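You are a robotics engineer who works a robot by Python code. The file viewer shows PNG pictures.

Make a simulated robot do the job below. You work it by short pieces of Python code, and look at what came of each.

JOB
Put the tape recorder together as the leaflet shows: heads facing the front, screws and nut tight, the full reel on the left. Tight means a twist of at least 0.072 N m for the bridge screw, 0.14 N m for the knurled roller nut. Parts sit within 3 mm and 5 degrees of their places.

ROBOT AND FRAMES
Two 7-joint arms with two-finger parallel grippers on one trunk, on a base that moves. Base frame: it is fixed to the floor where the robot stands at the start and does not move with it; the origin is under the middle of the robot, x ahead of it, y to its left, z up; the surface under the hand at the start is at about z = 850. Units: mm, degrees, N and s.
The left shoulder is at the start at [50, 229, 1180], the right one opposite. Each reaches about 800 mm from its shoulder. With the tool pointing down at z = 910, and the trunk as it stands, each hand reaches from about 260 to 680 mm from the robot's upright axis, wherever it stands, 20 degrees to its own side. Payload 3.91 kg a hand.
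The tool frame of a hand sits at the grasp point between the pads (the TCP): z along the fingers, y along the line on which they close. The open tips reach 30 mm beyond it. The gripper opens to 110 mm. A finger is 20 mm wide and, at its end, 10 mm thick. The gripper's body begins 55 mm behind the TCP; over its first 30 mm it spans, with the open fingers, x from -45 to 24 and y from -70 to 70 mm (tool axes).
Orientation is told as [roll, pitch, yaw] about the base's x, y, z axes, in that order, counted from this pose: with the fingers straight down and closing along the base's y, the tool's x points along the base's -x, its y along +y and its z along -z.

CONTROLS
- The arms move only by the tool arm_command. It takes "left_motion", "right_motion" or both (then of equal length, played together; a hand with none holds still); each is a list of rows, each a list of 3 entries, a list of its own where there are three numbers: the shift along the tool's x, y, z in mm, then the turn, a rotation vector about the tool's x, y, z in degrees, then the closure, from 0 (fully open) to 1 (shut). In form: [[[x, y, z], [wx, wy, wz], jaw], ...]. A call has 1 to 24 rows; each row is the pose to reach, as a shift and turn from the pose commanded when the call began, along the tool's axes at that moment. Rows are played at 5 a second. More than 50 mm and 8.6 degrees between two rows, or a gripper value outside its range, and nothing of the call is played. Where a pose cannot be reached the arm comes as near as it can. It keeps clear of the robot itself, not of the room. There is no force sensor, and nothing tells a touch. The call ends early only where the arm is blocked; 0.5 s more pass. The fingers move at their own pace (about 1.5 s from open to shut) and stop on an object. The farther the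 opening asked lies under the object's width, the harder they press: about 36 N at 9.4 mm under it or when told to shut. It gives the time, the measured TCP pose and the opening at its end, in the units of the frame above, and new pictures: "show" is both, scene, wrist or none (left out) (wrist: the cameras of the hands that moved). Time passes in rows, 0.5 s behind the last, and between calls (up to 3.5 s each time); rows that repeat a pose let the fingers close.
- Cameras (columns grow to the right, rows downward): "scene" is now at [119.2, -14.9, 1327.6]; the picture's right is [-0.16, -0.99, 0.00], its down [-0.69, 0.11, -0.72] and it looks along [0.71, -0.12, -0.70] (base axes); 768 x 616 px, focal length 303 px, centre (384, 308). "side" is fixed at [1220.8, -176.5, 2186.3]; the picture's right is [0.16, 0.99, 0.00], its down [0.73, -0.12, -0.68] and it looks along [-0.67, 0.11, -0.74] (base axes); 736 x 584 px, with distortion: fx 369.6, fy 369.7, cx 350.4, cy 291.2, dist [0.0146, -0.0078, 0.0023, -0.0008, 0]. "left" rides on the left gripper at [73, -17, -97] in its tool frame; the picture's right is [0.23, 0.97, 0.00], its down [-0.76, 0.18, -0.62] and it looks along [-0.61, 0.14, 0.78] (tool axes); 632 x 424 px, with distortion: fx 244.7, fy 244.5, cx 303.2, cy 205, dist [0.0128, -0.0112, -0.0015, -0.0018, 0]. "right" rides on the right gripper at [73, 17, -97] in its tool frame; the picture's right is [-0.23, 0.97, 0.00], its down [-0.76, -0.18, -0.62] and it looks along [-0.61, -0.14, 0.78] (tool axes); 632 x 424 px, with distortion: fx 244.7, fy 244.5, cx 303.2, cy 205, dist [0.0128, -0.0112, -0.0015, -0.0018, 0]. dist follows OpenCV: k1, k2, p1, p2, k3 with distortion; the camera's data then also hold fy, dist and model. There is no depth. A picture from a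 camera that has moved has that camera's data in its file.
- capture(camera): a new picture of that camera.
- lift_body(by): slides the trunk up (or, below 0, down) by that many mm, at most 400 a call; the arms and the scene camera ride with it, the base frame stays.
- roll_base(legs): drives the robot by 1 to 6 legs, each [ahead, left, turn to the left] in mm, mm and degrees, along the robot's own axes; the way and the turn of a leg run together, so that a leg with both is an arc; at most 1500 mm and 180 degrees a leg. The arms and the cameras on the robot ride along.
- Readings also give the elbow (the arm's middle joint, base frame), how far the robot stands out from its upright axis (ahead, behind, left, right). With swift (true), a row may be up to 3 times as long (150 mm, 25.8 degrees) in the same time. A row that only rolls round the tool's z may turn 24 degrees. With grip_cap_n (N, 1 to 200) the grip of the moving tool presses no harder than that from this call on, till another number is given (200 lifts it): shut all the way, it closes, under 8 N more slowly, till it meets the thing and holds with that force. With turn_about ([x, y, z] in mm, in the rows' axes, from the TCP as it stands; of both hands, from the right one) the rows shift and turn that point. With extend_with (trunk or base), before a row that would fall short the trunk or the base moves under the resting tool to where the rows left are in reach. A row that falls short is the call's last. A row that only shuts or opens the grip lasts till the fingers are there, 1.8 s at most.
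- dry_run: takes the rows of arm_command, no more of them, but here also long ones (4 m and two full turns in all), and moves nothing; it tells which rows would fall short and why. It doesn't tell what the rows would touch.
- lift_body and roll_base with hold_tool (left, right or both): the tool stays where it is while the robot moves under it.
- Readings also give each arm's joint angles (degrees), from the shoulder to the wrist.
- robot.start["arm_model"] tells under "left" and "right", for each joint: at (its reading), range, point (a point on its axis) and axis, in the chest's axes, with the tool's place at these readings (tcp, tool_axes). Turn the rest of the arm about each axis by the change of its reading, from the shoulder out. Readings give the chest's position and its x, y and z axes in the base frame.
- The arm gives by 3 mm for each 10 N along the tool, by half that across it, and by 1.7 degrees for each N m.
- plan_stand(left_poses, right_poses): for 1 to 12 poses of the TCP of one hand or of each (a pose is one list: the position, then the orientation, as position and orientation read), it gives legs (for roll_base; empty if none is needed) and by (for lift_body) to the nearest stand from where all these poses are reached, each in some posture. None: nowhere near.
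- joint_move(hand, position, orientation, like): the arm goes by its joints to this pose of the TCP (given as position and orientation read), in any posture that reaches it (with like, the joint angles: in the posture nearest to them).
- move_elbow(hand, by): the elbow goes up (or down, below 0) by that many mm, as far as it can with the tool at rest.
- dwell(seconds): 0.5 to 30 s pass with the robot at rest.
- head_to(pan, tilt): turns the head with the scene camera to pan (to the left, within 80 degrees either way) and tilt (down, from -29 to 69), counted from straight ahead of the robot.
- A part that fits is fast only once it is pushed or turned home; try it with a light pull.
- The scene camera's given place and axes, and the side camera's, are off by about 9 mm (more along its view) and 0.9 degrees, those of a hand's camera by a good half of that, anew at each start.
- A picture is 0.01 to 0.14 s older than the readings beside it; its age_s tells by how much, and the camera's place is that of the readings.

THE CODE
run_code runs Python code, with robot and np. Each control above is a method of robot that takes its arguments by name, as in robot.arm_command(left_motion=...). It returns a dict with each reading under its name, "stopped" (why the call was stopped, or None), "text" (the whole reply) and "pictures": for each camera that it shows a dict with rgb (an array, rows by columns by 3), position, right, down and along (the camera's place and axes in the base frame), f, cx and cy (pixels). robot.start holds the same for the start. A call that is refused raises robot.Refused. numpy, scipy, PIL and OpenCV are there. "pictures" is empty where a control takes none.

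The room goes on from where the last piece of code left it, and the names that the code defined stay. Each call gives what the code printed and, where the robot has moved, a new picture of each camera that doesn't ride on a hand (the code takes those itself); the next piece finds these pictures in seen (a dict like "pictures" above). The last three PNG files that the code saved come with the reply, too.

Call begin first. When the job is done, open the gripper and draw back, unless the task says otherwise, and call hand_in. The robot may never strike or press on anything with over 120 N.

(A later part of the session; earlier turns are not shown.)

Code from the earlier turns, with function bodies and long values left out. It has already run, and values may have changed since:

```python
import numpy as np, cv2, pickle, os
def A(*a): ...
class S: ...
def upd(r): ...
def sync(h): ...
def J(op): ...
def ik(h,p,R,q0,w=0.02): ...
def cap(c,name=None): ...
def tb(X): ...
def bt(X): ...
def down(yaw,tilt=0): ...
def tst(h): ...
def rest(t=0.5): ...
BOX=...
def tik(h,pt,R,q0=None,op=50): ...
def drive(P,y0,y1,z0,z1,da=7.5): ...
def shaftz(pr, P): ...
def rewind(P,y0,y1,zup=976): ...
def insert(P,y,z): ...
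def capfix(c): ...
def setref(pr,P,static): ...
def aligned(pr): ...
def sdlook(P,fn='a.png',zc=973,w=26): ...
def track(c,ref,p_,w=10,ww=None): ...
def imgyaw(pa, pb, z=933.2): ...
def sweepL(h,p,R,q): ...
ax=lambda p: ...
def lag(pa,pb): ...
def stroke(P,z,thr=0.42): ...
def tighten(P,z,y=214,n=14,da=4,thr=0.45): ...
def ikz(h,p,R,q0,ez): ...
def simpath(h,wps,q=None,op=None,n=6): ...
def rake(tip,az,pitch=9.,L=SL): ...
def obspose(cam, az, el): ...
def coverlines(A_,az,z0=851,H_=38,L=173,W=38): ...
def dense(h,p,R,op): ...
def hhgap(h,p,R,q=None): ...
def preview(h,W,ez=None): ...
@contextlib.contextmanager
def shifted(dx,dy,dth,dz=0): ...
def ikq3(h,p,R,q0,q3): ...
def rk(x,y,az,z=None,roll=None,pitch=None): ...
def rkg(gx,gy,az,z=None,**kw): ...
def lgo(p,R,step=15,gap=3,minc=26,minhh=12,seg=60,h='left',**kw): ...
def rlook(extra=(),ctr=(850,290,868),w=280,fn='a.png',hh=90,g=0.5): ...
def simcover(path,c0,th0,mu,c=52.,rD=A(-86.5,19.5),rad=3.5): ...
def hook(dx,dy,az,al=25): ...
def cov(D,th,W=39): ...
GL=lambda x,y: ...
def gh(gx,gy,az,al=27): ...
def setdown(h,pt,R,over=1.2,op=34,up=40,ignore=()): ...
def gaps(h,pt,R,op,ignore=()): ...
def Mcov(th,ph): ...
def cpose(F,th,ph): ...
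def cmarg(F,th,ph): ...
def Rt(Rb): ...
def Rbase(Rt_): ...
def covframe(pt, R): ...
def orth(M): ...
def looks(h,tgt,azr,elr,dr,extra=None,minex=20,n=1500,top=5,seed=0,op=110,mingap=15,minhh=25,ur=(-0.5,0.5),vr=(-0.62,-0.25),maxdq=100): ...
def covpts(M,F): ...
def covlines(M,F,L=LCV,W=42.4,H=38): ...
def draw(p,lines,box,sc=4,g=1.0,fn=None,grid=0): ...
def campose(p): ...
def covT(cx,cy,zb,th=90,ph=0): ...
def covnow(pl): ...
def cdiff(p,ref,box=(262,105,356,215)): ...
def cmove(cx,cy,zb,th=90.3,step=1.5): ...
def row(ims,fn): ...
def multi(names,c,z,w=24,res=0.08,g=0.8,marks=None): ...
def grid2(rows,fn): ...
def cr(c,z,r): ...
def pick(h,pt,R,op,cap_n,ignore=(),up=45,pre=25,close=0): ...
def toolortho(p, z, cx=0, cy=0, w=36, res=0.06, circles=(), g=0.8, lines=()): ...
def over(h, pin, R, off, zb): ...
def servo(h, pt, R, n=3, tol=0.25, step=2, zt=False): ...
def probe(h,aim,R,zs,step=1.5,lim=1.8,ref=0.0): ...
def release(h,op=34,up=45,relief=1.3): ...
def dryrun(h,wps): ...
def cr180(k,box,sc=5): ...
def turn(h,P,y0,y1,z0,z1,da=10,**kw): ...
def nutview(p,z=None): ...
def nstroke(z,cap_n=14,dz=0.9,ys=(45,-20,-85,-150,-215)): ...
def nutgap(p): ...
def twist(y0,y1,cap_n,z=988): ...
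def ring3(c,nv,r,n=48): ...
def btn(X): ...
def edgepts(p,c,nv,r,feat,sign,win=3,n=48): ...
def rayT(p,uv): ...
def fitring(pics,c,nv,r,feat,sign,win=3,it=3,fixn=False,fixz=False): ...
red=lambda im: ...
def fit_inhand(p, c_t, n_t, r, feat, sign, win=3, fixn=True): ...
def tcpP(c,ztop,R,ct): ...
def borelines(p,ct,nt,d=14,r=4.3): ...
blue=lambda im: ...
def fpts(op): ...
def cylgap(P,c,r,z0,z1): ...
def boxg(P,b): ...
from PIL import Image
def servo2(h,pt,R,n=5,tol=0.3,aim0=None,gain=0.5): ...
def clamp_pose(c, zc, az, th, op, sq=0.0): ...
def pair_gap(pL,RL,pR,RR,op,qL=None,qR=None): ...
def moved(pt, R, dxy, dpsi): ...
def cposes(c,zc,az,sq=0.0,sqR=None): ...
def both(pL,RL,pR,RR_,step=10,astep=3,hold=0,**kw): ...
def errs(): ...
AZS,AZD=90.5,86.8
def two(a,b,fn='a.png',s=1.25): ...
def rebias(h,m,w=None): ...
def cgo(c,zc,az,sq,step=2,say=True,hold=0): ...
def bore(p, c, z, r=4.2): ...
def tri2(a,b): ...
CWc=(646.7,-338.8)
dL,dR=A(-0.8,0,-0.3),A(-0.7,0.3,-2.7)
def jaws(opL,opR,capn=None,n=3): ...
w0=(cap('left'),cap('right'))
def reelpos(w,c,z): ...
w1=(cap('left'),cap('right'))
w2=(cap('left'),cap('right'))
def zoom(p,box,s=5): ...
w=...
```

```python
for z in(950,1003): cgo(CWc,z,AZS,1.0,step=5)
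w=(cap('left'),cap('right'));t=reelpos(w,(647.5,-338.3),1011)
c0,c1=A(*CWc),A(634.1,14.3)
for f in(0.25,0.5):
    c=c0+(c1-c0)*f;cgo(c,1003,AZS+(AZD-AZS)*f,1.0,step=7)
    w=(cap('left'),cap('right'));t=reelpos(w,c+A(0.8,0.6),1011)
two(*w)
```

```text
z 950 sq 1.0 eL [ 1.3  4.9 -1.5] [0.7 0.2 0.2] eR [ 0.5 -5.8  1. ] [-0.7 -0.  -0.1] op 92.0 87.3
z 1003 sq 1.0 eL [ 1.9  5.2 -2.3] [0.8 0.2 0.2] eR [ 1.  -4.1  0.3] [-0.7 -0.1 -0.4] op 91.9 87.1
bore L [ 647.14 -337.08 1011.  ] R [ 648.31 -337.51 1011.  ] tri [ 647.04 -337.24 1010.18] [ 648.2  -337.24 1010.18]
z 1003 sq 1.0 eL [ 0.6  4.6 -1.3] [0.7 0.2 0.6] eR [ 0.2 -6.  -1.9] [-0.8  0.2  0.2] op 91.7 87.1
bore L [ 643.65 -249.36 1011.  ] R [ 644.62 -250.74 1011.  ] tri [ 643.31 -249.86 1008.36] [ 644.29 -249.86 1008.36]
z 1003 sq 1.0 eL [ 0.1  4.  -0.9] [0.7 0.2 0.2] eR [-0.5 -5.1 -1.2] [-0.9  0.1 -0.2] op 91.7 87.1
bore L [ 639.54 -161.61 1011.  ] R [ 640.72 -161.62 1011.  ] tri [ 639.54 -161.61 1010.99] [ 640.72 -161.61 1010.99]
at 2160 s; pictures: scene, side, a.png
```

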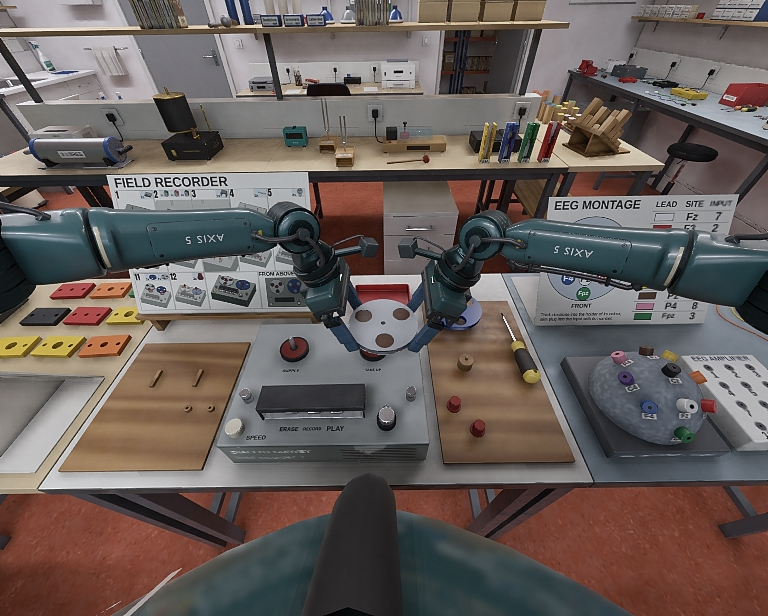

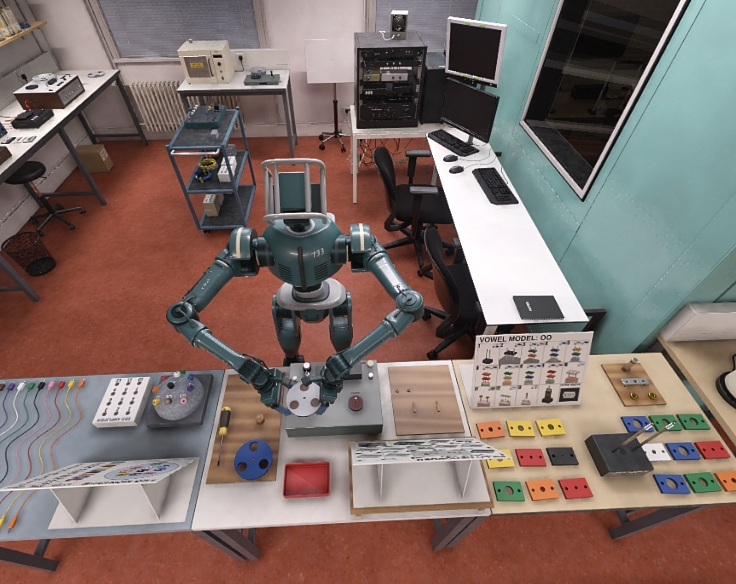

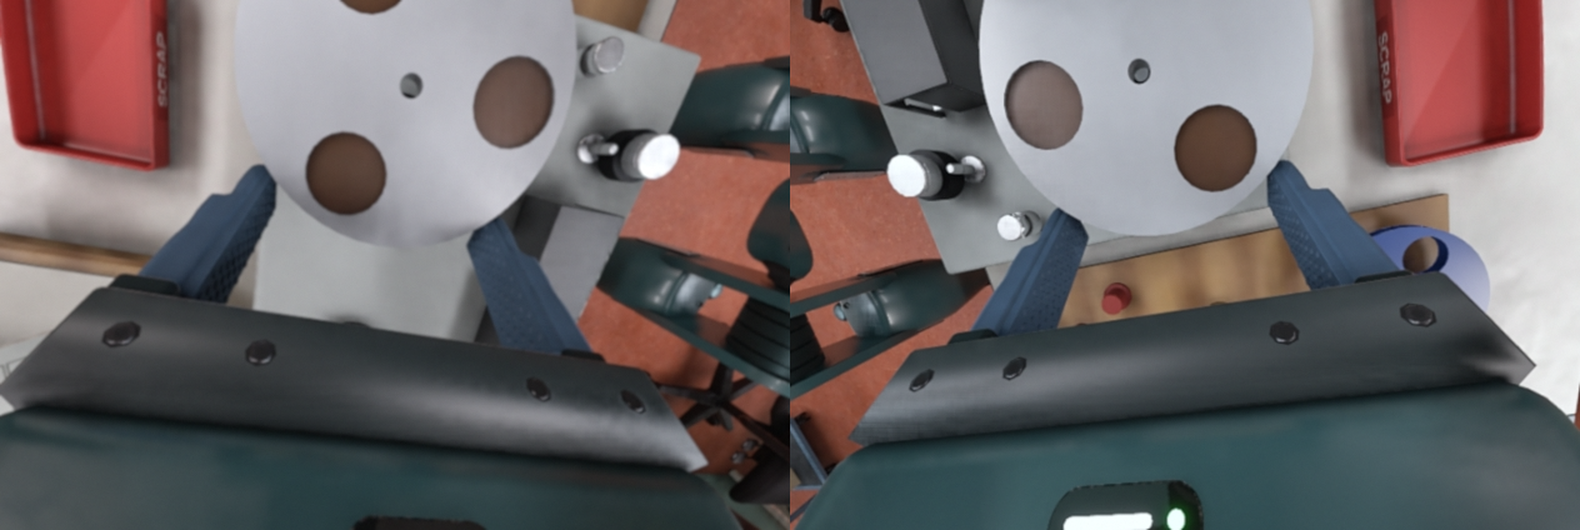

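```python
c1=A(635.2,14.3)
for f in(0.75,1.0):
    c=c0+(c1-c0)*f;cgo(c,1003,AZS+(AZD-AZS)*f,1.0,step=7)
    w=(cap('left'),cap('right'));t=reelpos(w,c+A(-0.3,0.6),1010.5)
for z in(994,987):
    cgo(c1,z,AZD,1.0,step=3);w=(cap('left'),cap('right'));t=reelpos(w,c1+A(-0.3,0.6),z+7.5)
two(*w)
row(multi(w,(634.8,14.9),z+7.5,w=24,res=0.04),'b.png')
```

```text
z 1003 sq 1.0 eL [ 0.7  4.4 -1.6] [1.  0.1 0.4] eR [ 0.4 -6.9 -1.2] [-0.8  0.   0. ] op 91.6 87.1
bore L [ 637.67  -73.55 1010.5 ] R [ 638.93  -74.09 1010.5 ] tri [ 637.53  -73.74 1009.46] [ 638.82  -73.74 1009.46]
z 1003 sq 1.0 eL [ 1.1  4.8 -3. ] [0.8 0.2 0.5] eR [ 2.  -4.9 -2.2] [-1.1  0.2 -0.1] op 91.5 87.1
bore L [ 635.33   15.06 1010.5 ] R [ 636.4    13.89 1010.5 ] tri [ 635.02   14.64 1008.26] [ 636.15   14.64 1008.26]
z 994 sq 1.0 eL [ 0.2  5.4 -3.8] [0.9 0.1 0.6] eR [-0.2 -4.9 -3.9] [-1.   0.1 -0. ] op 91.5 87.1
bore L [ 634.85   15.7  1001.5 ] R [ 636.39   14.3  1001.5 ] tri [634.48  15.21 998.81] [636.1   15.21 998.81]
z 987 sq 1.0 eL [ 0.3  5.1 -2.9] [0.9 0.1 0.4] eR [ 0.9 -4.6 -5.3] [-1.   0.2  0.1] op 91.5 87.1
bore L [634.69  15.32 994.5 ] R [636.07  13.79 994.5 ] tri [634.29  14.78 991.55] [635.75  14.78 991.55]
at 2170 s; pictures: scene, side, a.png, b.png
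```

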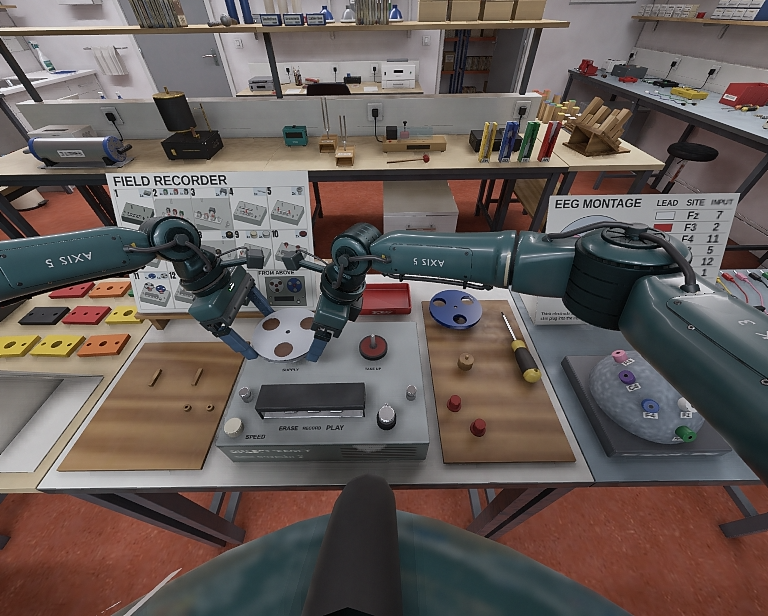

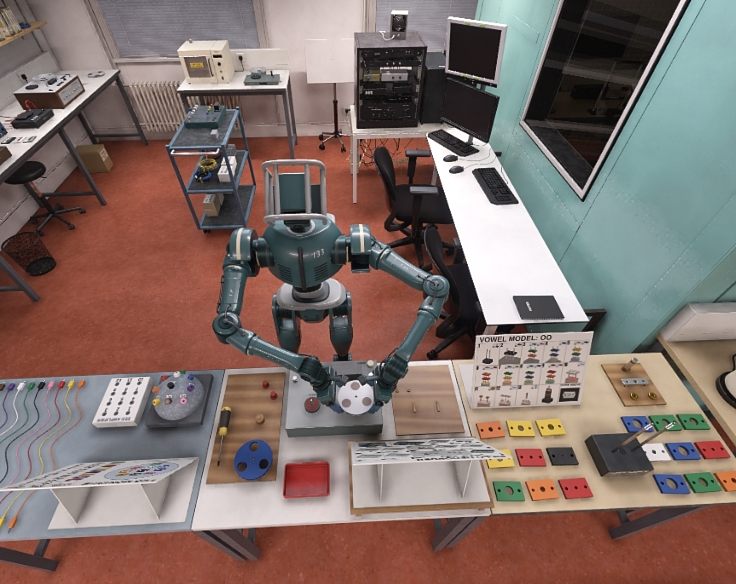

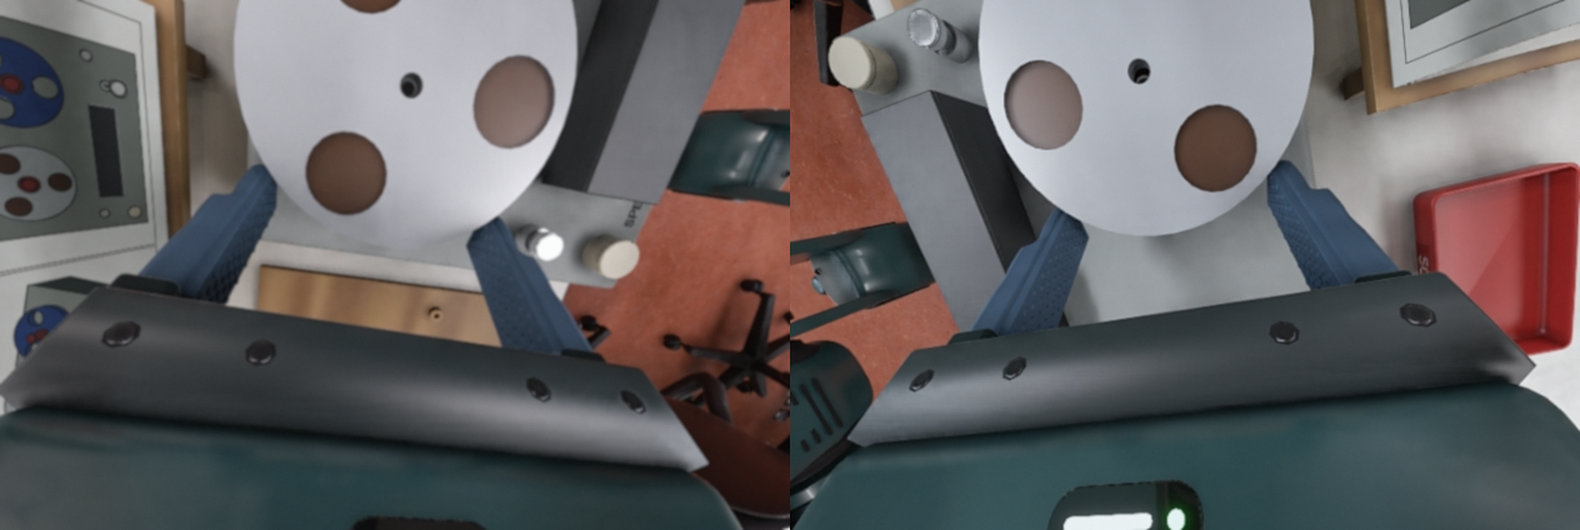

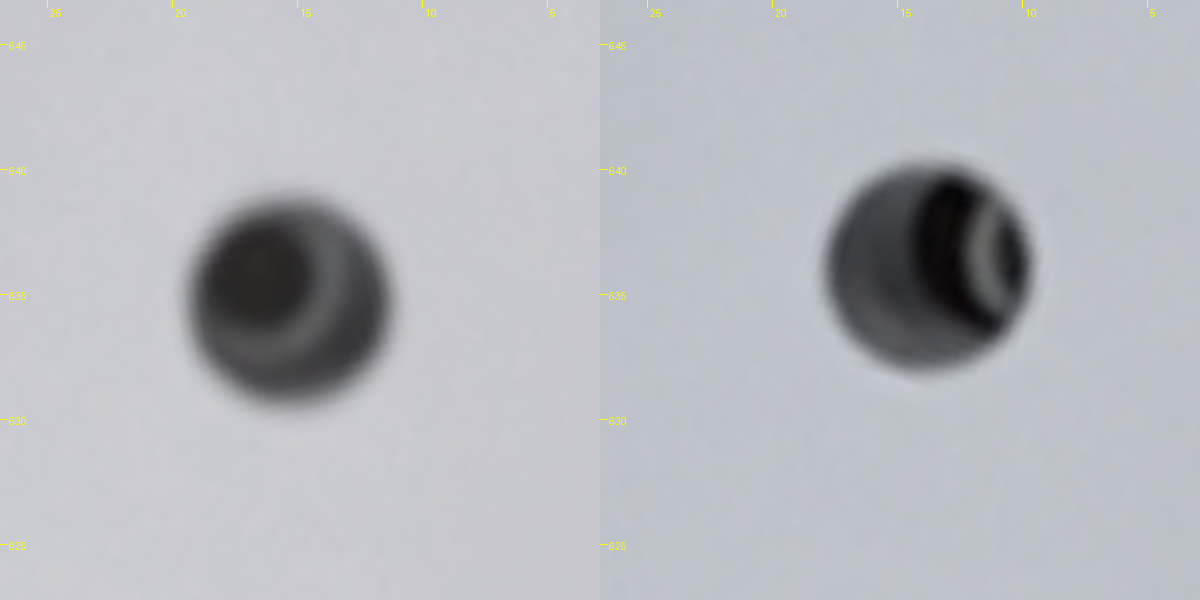

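```python
dR=dR+A(0,0,1.3)
for z in(985,983,981,978,974):
    e=cgo(c1,z,AZD,1.0,step=1.5)
    if (e[0][0][2]+e[1][0][2])/2>-0.5: print('contact?');break
w=(cap('left'),cap('right'));two(*w)
row(multi(w,(634.8,14.9),z+5,w=24,res=0.04),'b.png')
```

```text
z 985 sq 1.0 eL [ 1.2  4.9 -3.1] [0.6 0.2 0.4] eR [ 0.7 -4.4 -4.6] [-1.   0.1  0.1] op 91.4 87.1
z 983 sq 1.0 eL [ 0.1  4.  -4.2] [0.5 0.2 0.4] eR [-0.3 -4.7 -3. ] [-1.   0.1  0.1] op 91.4 87.1
z 981 sq 1.0 eL [ 1.4  4.6 -2. ] [0.5 0.3 0.4] eR [ 0.5 -4.3 -3.4] [-1.1  0.4  0.1] op 90.9 87.1
z 978 sq 1.0 eL [ 0.6  4.4 -3.4] [0.5 0.3 0.3] eR [-1.  -5.2 -3.2] [-1.   0.4  0. ] op 90.8 87.1
z 974 sq 1.0 eL [ 1.1  3.8 -3. ] [0.5 0.3 0.3] eR [ 0.2 -5.1 -4.2] [-1.   0.3  0.1] op 90.8 87.1
at 2176 s; pictures: scene, side, a.png, b.png
```

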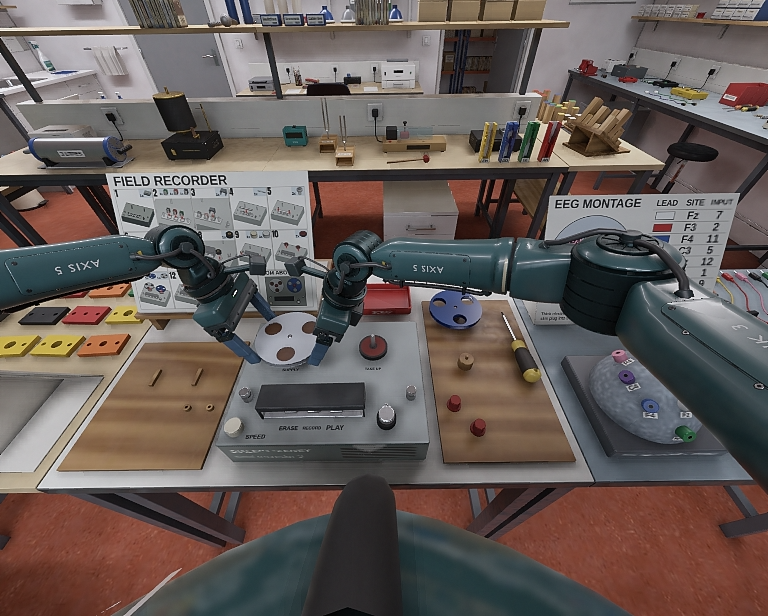

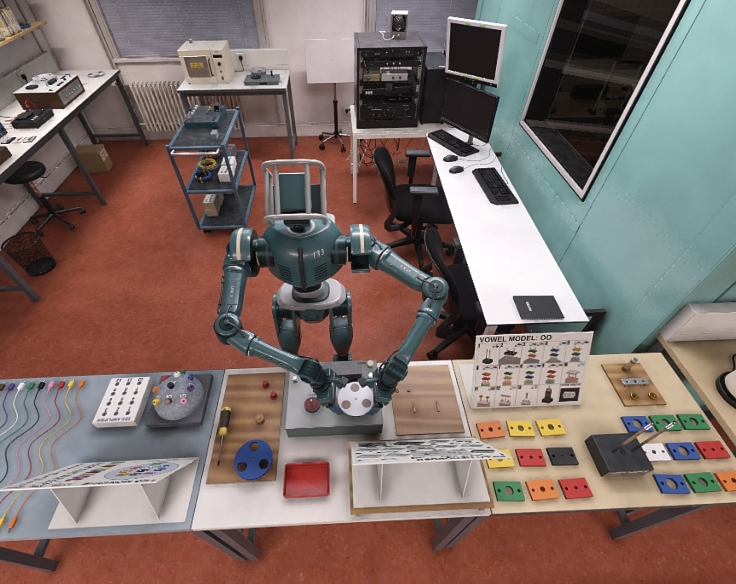

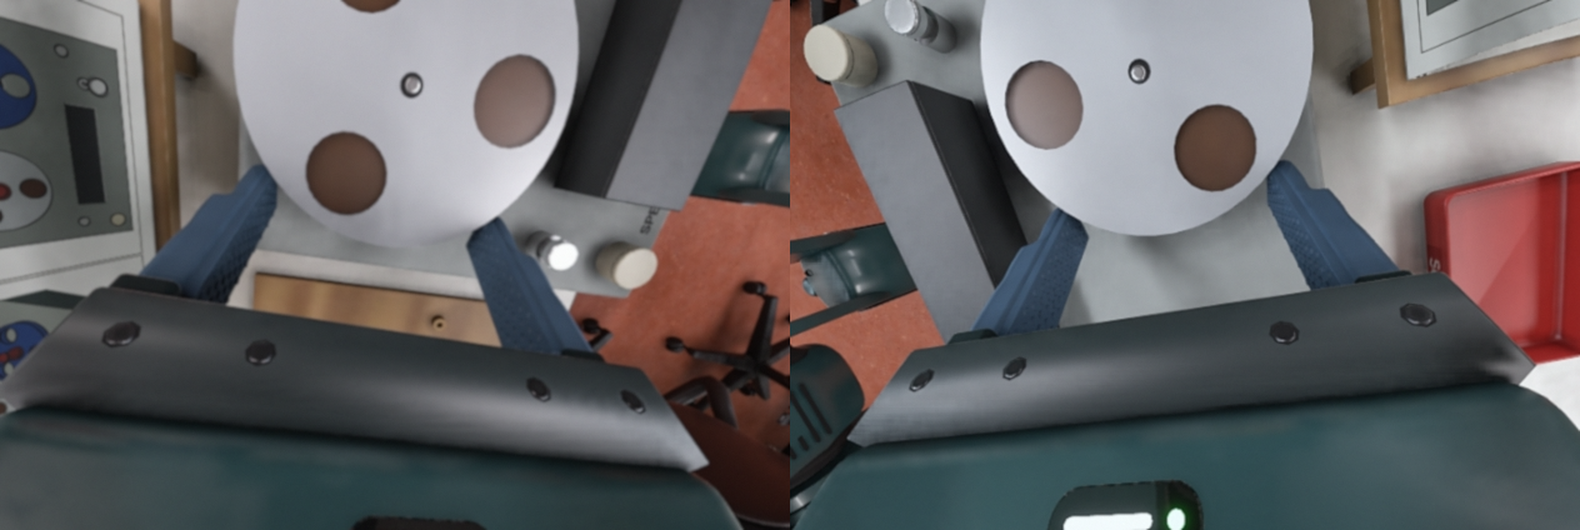

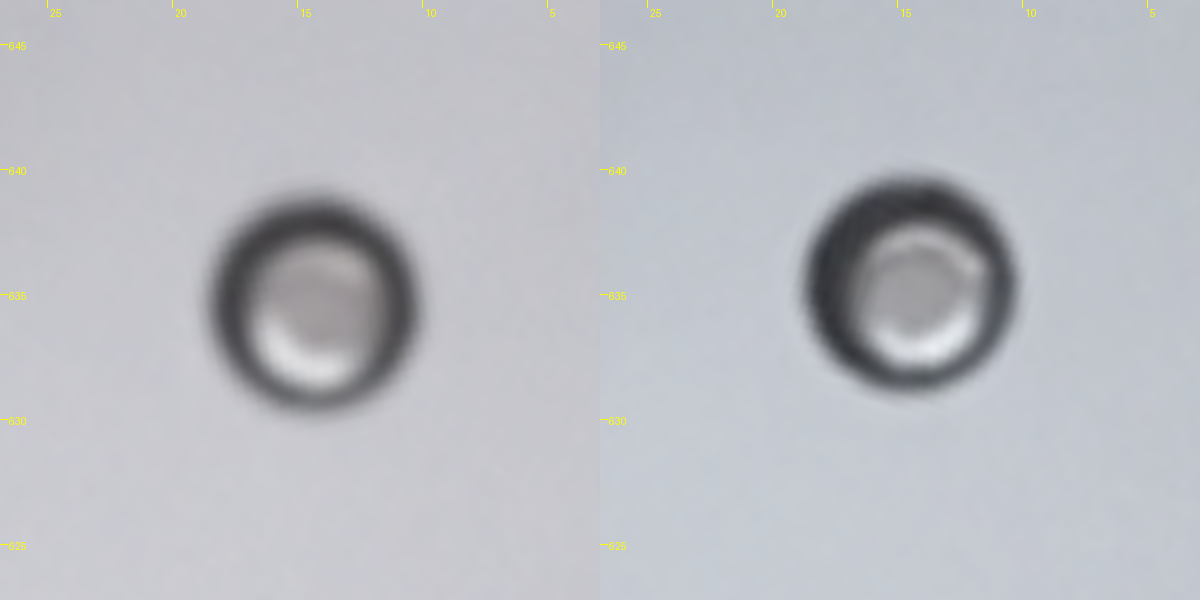

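```python
for z in(969,964,959,956,954.5,953,951.5,950):
    e=cgo(c1,z,AZD,1.0,step=2)
    if (e[0][0][2]+e[1][0][2])/2>-1.6: print('contact');break
w=(cap('left'),cap('right'));two(*w);zW=z
```

```text
z 969 sq 1.0 eL [ 0.7  4.1 -3.3] [0.5 0.2 0.4] eR [-0.  -5.1 -4.1] [-1.1  0.2  0.1] op 90.8 87.1
z 964 sq 1.0 eL [ 0.3  4.8 -2.8] [0.5 0.2 0.4] eR [ 0.4 -6.6 -3.9] [-1.2  0.2  0. ] op 90.8 87.1
z 959 sq 1.0 eL [ 2.1  5.4 -3.5] [0.5 0.3 0.3] eR [-1.  -5.7 -1.9] [-1.   0.3  0.1] op 91.1 87.1
z 956 sq 1.0 eL [ 0.3  4.2 -3.6] [0.5 0.2 0.4] eR [ 0.4 -6.2 -2.4] [-1.1  0.3  0.1] op 91.1 87.1
z 954.5 sq 1.0 eL [ 1.3  4.6 -2. ] [0.5 0.2 0.5] eR [-0.2 -5.  -3. ] [-1.   0.3  0.2] op 91.1 87.1
z 953 sq 1.0 eL [ 0.9  4.4 -3.9] [0.5 0.2 0.5] eR [ 1.1 -6.1 -3.2] [-1.   0.3  0.2] op 91.1 87.1
z 951.5 sq 1.0 eL [ 0.8  4.4 -2.7] [0.5 0.1 0.5] eR [ 1.  -6.1 -1.9] [-0.9  0.   0.2] op 91.1 87.1
z 950 sq 1.0 eL [ 0.1  4.9 -1.3] [ 0.4 -0.1  0.4] eR [ 0.9 -6.1 -0.4] [-0.8 -0.   0.2] op 90.9 87.1
contact
at 2186 s; pictures: scene, side, a.png
```

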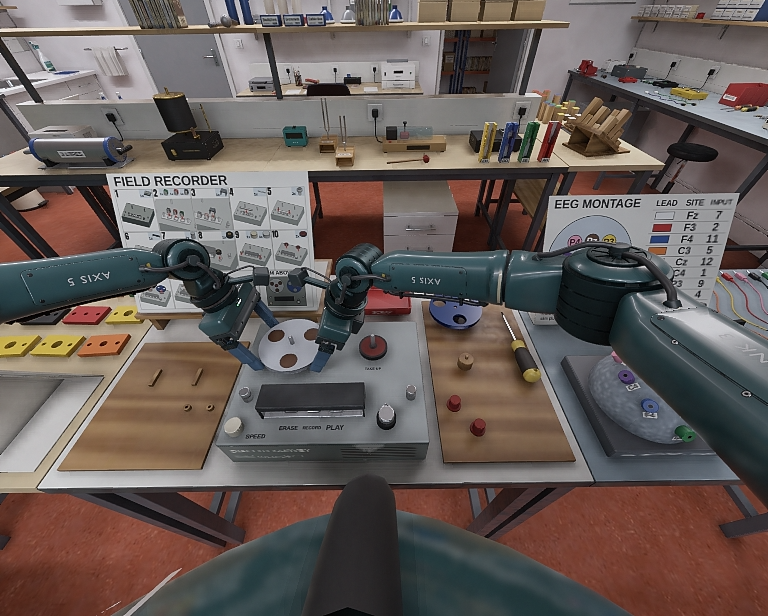

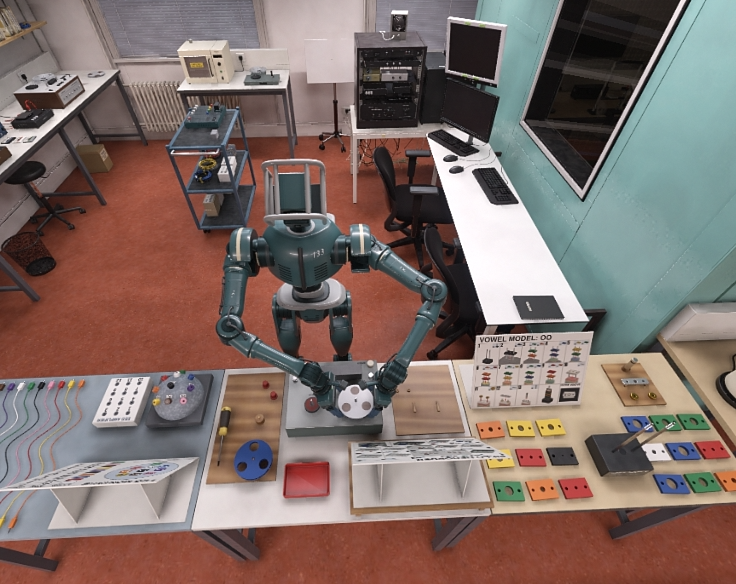

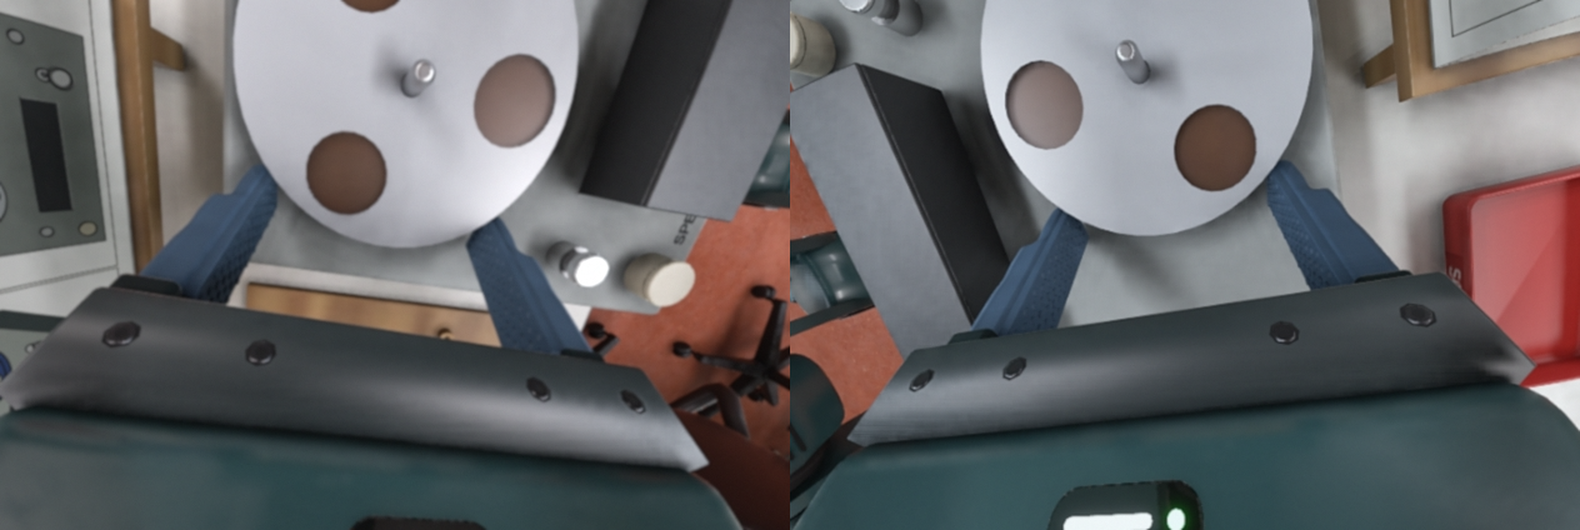

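```python
cgo(c1,951.8,AZD,-3.5,step=1.2)
jaws(109,109,n=4)
cgo(c1,952.5,AZD,-14,step=3)
cgo(c1,1030,AZD,-20,step=10)
w=(cap('left'),cap('right'));two(*w)
ww=multi(w,(634.8,14.7),957.4,w=150,res=0.2);row(ww,'b.png')
```

```text
z 951.8 sq -3.5 eL [-0.2  2.9 -2.8] [0.4 0.4 0.1] eR [ 0.3 -1.7 -2.8] [-0.5  0.1 -0. ] op 83.8 86.2
eL [-0.2 -0.7 -2.2] [ 0.   0.3 -0.1] eR [ 1.2 -0.1 -1.1] [0.1 0.2 0. ] op 108.9 109.1
z 952.5 sq -14 eL [ 0.8 -0.3 -0.9] [ 0.   0.4 -0.1] eR [-0.1 -1.4 -0.1] [0.1 0.2 0. ] op 108.9 109.1
z 1030 sq -20 eL [-0.9  0.5 -1.2] [ 0.   0.3 -0.1] eR [-0.9 -0.9 -0.5] [0.1 0.2 0. ] op 108.9 109.1
at 2195 s; pictures: scene, side, a.png, b.png
```

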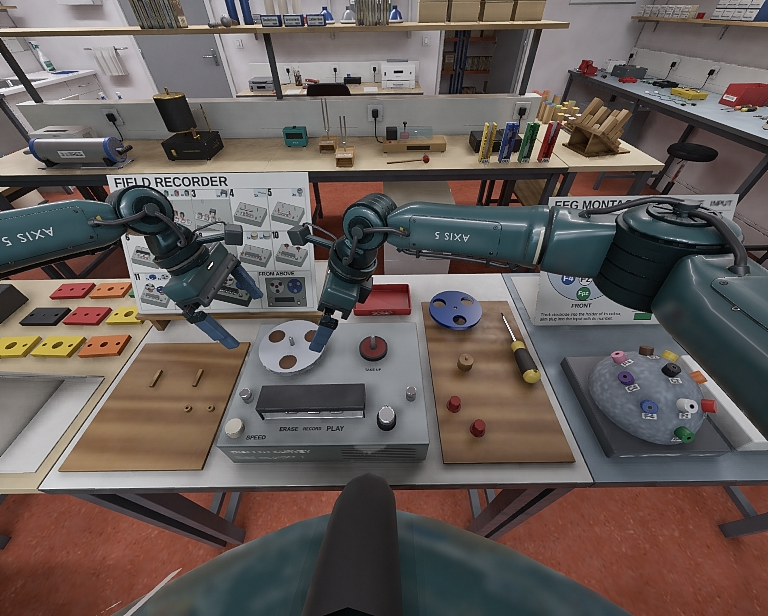

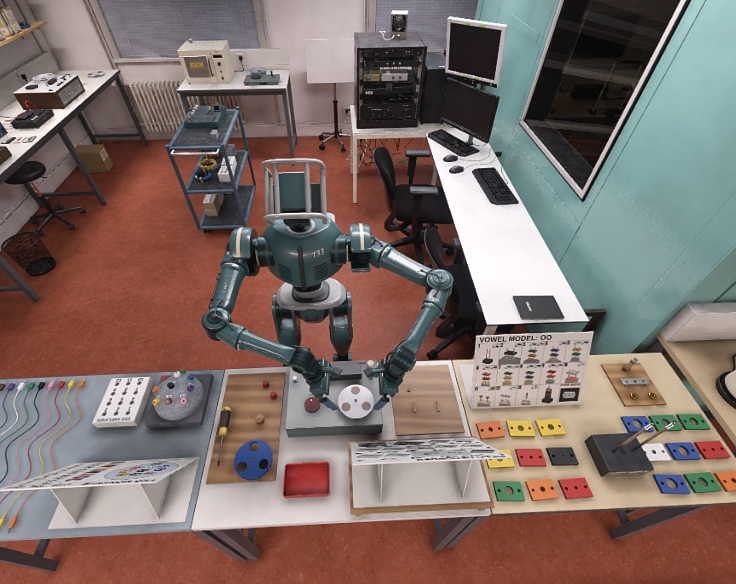

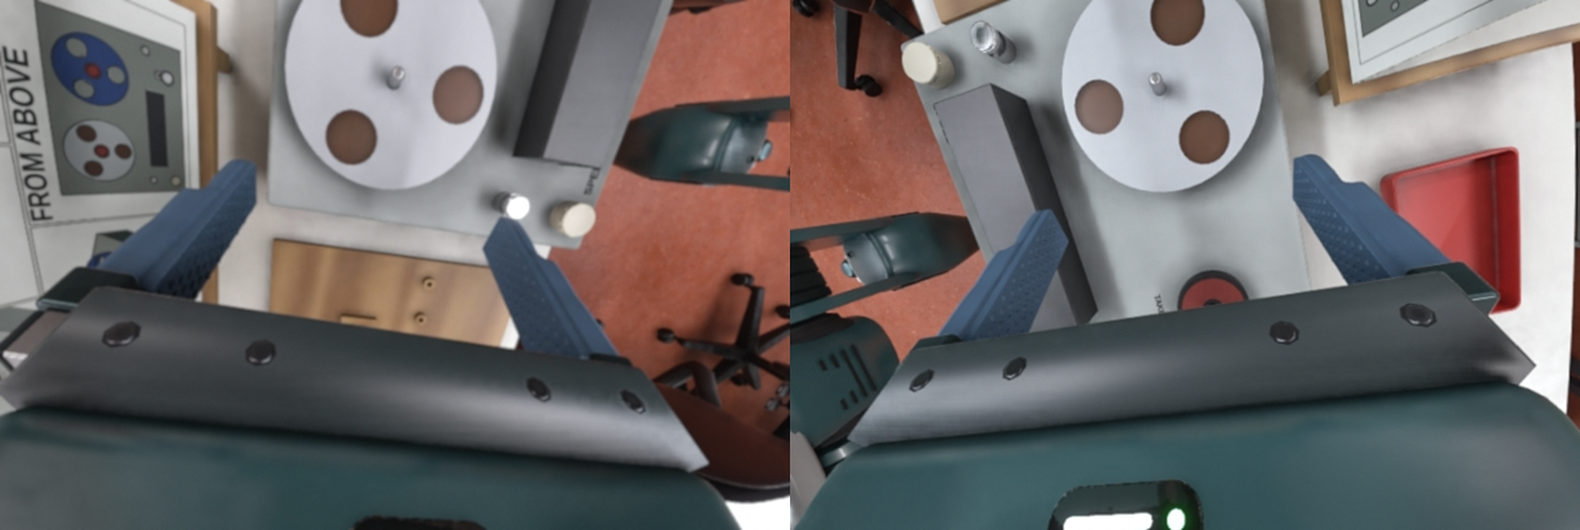

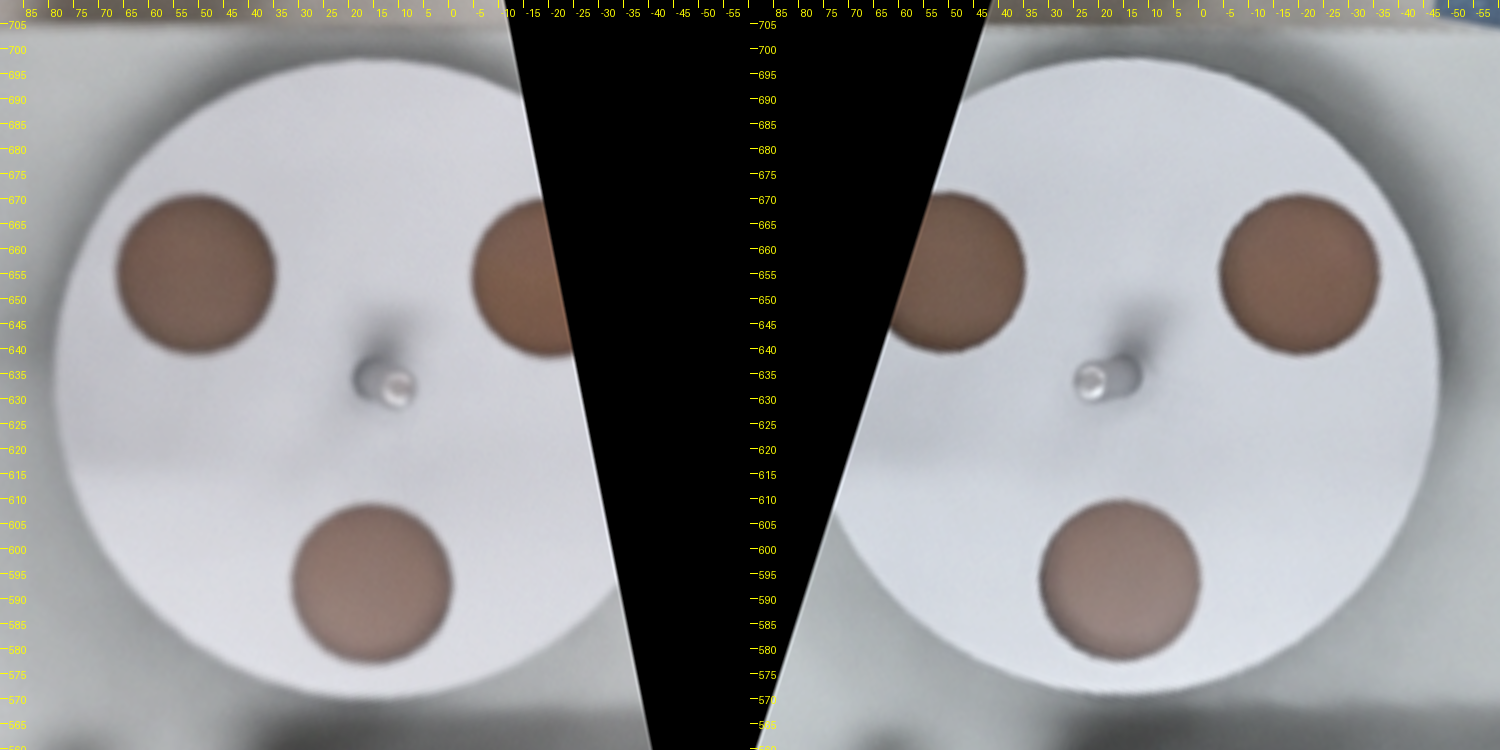

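```python
BOX.pop('wreel');BOX['reelL']=(571,699,-49,79,958);BOX['pegW']=(635,660,-351,-326,894)
lgo(bt(A(590,230,1090)),down(60),step=20,h='left',jaw=J(50))
for yaw,pt in((-116.3,(782.5,-356.5,915)),(-116.3,(782.5,-356.5,1030)),(-120,(624.4,-159.4,1030)),(-120,(624.4,-159.4,979)),(-56.3,(780,-321,915)),(3.7,(812,-337,915)),(-90,(635,15,1000))):
    print(yaw,pt,tik('right',A(*pt),down(yaw)),gaps('right',A(*pt),down(yaw),62,ignore=('breel',)))
print(dryrun('right',[((700,-250,1060),down(-116.3)),((782.5,-356.5,1000),down(-116.3)),((782.5,-356.5,915),down(-116.3))]))
```

```text
-116.3 (782.5, -356.5, 915) (array([ 73.,   1., -95.,   8., -87.,  72., -57.]), np.float64(8.19), array([ 486., -372., 1194.]), {}) {}
-116.3 (782.5, -356.5, 1030) (array([ 86.,  12., -98.,  31., -84.,  82., -45.]), np.float64(0.03), array([ 495., -434., 1260.]), {}) {}
-120 (624.4, -159.4, 1030) (array([  91.,   10., -104.,   79.,  -86.,   77.,    8.]), np.float64(0.0), array([ 497., -424., 1286.]), {}) {}
-120 (624.4, -159.4, 979) (array([  86.,    9., -106.,   76.,  -90.,   73.,    8.]), np.float64(0.0), array([ 497., -417., 1257.]), {}) {'deck': 15.7, 'platR': 0.0}
-56.3 (780, -321, 915) (array([  73.,   -2.,  -96.,    8.,  -87.,   72., -113.]), np.float64(8.5), array([ 484., -354., 1194.]), {}) {}
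3.7 (812, -337, 915) (array([  74.,    1.,  -94.,   12.,  -90.,   70., -172.]), np.float64(33.63), array([ 487., -374., 1197.]), {}) {}
-90 (635, 15, 1000) (array([  78.,  -23.,  -90.,   37., -100.,   82.,  -30.]), np.float64(13.76), array([ 460., -247., 1227.]), {}) {'platL': 20.2, 'reelL': 12.0}
right hand would fall short: row 3 (row 3: joint 4 at its end (1 is at the shoulder); short by 32.0 mm and 0.0 degrees; the last pose is in reach with the trunk moved by -50.0 mm; with extend_with the robot looks for a place from which the rows are in reach)
at 2199 s; pictures: scene, side
```

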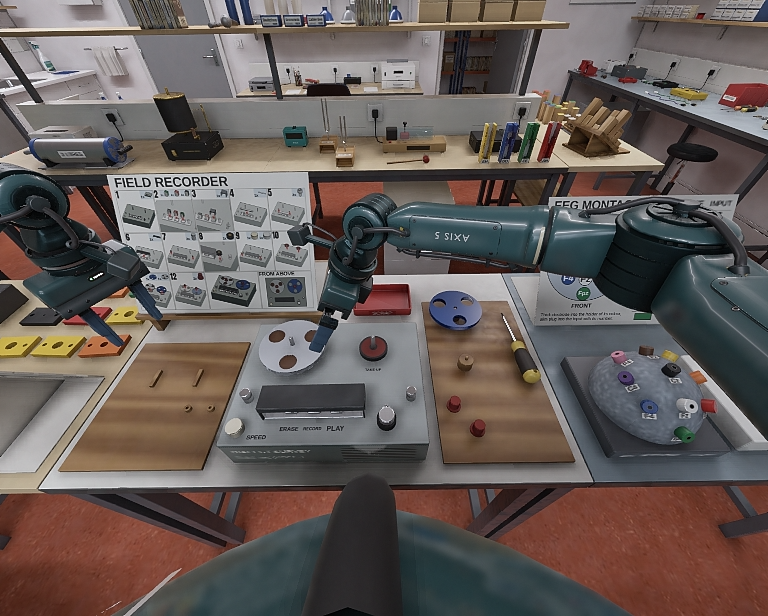

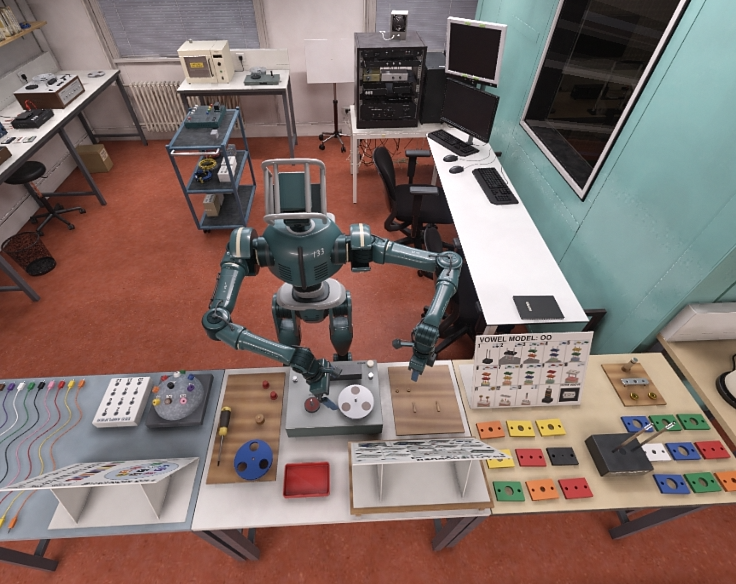

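```python
B0=A(117.4,-173.2,0)
for yaw,pt in((-116.3,(782.5,-356.5,915)),(-116.3,(782.5,-356.5,1030)),(-120,(624.4,-159.4,979)),(-90,(635,15,1000)),(-90,(555,-310,905)),(-90,(505,-345,905))):
    for dxy,dpsi in(((0,80),12.5),((0,80),17)):
        a=moved(A(*pt),down(yaw),dxy,dpsi);q,e=ik('right',bt(a[0]),a[1],S.q['right']);print(yaw,pt,dpsi,np.round(q),round(e,1))
lgo(bt(A(593,-333,1070)),down(-110),step=20,h='right',jaw=J(60))
lgo(bt(A(632,120,1090)),down(8),step=20,h='left')
rest();tst('left');tst('right')
```

```text
-116.3 (782.5, -356.5, 915) 12.5 [  75.   41. -100.   46.  -84.   68.  -46.] 0.0
-116.3 (782.5, -356.5, 915) 17 [  75.   49. -101.   53.  -84.   66.  -43.] 0.0
-116.3 (782.5, -356.5, 1030) 12.5 [  88.   47. -100.   58.  -85.   79.  -41.] 0.0
-116.3 (782.5, -356.5, 1030) 17 [  88.   56. -100.   64.  -86.   79.  -39.] 0.0
-120 (624.4, -159.4, 979) 12.5 [  87.   41. -107.  100.  -96.   72.   12.] 0.0
-120 (624.4, -159.4, 979) 17 [  86.   48. -107.  104.  -97.   72.   14.] 0.0
-90 (635, 15, 1000) 12.5 [  88.   11. -105.   74.  -88.   75.  -14.] 0.0
-90 (635, 15, 1000) 17 [  88.   18. -105.   80.  -89.   74.  -10.] 0.0
-90 (555, -310, 905) 12.5 [  77.   68. -112.  113. -110.   61.  -26.] 0.0
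-90 (555, -310, 905) 17 [  74.   75. -111.  116. -112.   60.  -25.] 0.0
-90 (505, -345, 905) 12.5 [  72.   78. -112.  122. -116.   60.  -26.] 0.0
-90 (505, -345, 905) 17 [  70.   85. -111.  124. -118.   58.  -25.] 0.0
left table p [ 633.88  120.13 1088.9 ] aim [ 632.  120. 1090.] yaw 7.8 rp [0.3 0.2] op 49.8 q [  97   52 -100   94  -86   85 -131] elb [ 397.  301. 1306.]
right table p [ 593.08 -333.17 1069.9 ] aim [ 593. -333. 1070.] yaw -109.8 rp [ 0.2 -0.1] op 59.8 q [  97   42 -103  104  -87   81  -10] elb [ 428. -582. 1306.]
at 2210 s; pictures: scene, side
```

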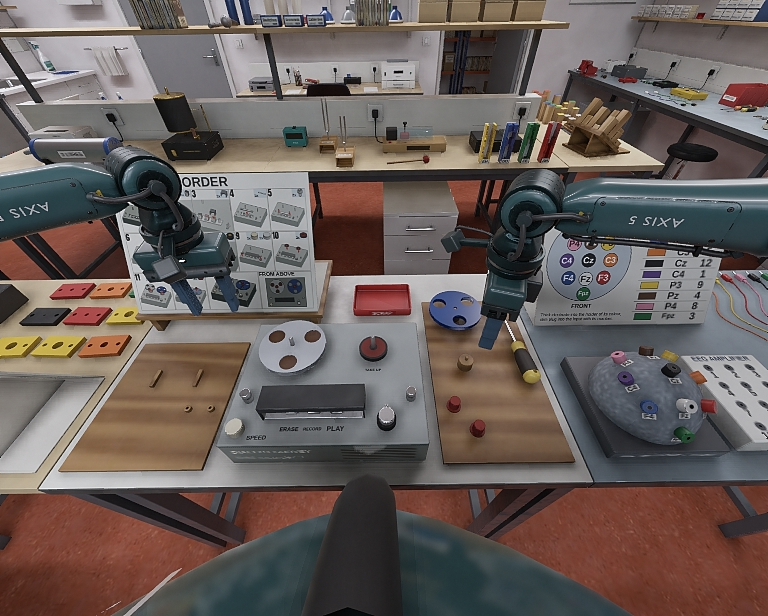

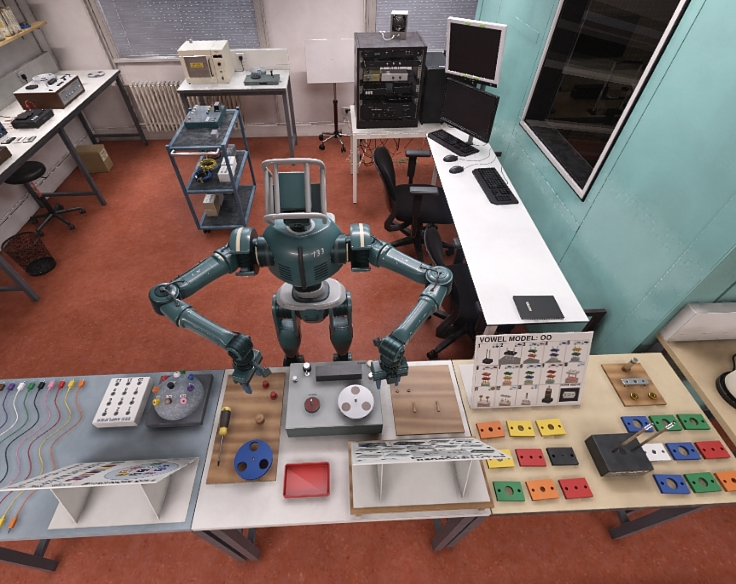

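```python
r=robot.roll_base(legs=[[0,80,0],[0,0,12.5]]);upd(r);print(r['stopped']);rest()
sync('left');sync('right');tst('left');tst('right')
print([l for l in S.last['text'].split('\n') if l.startswith(('robot x','chest','trunk'))])
# rehearsal picture of the right spindle from the pose the reel will be brought in
Rd=down(-120);EE=[];RB=[]
for z in (1040,1022,1012):
    lgo(bt(A(624.4,-159.4,z)),Rd,step=12,h='right',jaw=J(61));rest();EE.append(errs()[1]);RB.append(cap('right'))
row(multi(RB,(634.65,-141.5),979,w=24,res=0.05),'b.png')
Image.fromarray(RB[-1]['rgb']).resize((1264,848),Image.LANCZOS).save('a.png')
```

```text
None
left table p [ 562.22  299.31 1089.2 ] aim [ 562.22  299.31 1089.2 ] yaw 20.2 rp [0.  0.2] op 49.8 q [  97   52 -100   94  -86   85 -131] elb [ 290.  426. 1303.]
right table p [ 619.97 -153.02 1069.1 ] aim [ 619.97 -153.02 1069.1 ] yaw -97.6 rp [ 0.2 -0.2] op 59.8 q [  97   42 -103  104  -87   81  -10] elb [ 511. -430. 1309.]
['trunk travel left (down, up): [-505.0, -2.0]', 'robot x, y, heading: [129.1, -91.9, 5.1]', 'chest position: [128.9, -94.3, 1284.2]', 'chest axes: [[0.996, 0.0888, 0.0], [-0.0888, 0.996, 0.0], [0.0, 0.0, 1.0]]']
eL [0. 0. 0.] [0. 0. 0.] eR [-1.6 -0.7  2.8] [ 0.1 -0.   0.1] op 49.8 61.0
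eL [0. 0. 0.] [0. 0. 0.] eR [0.4 1.1 0.7] [ 0.1 -0.   0.1] op 49.8 61.0
eL [0. 0. 0.] [0. 0. 0.] eR [ 0.1 -0.2  0.7] [ 0.1 -0.   0.1] op 49.8 61.0
at 2218 s; pictures: scene, side, b.png, a.png
```

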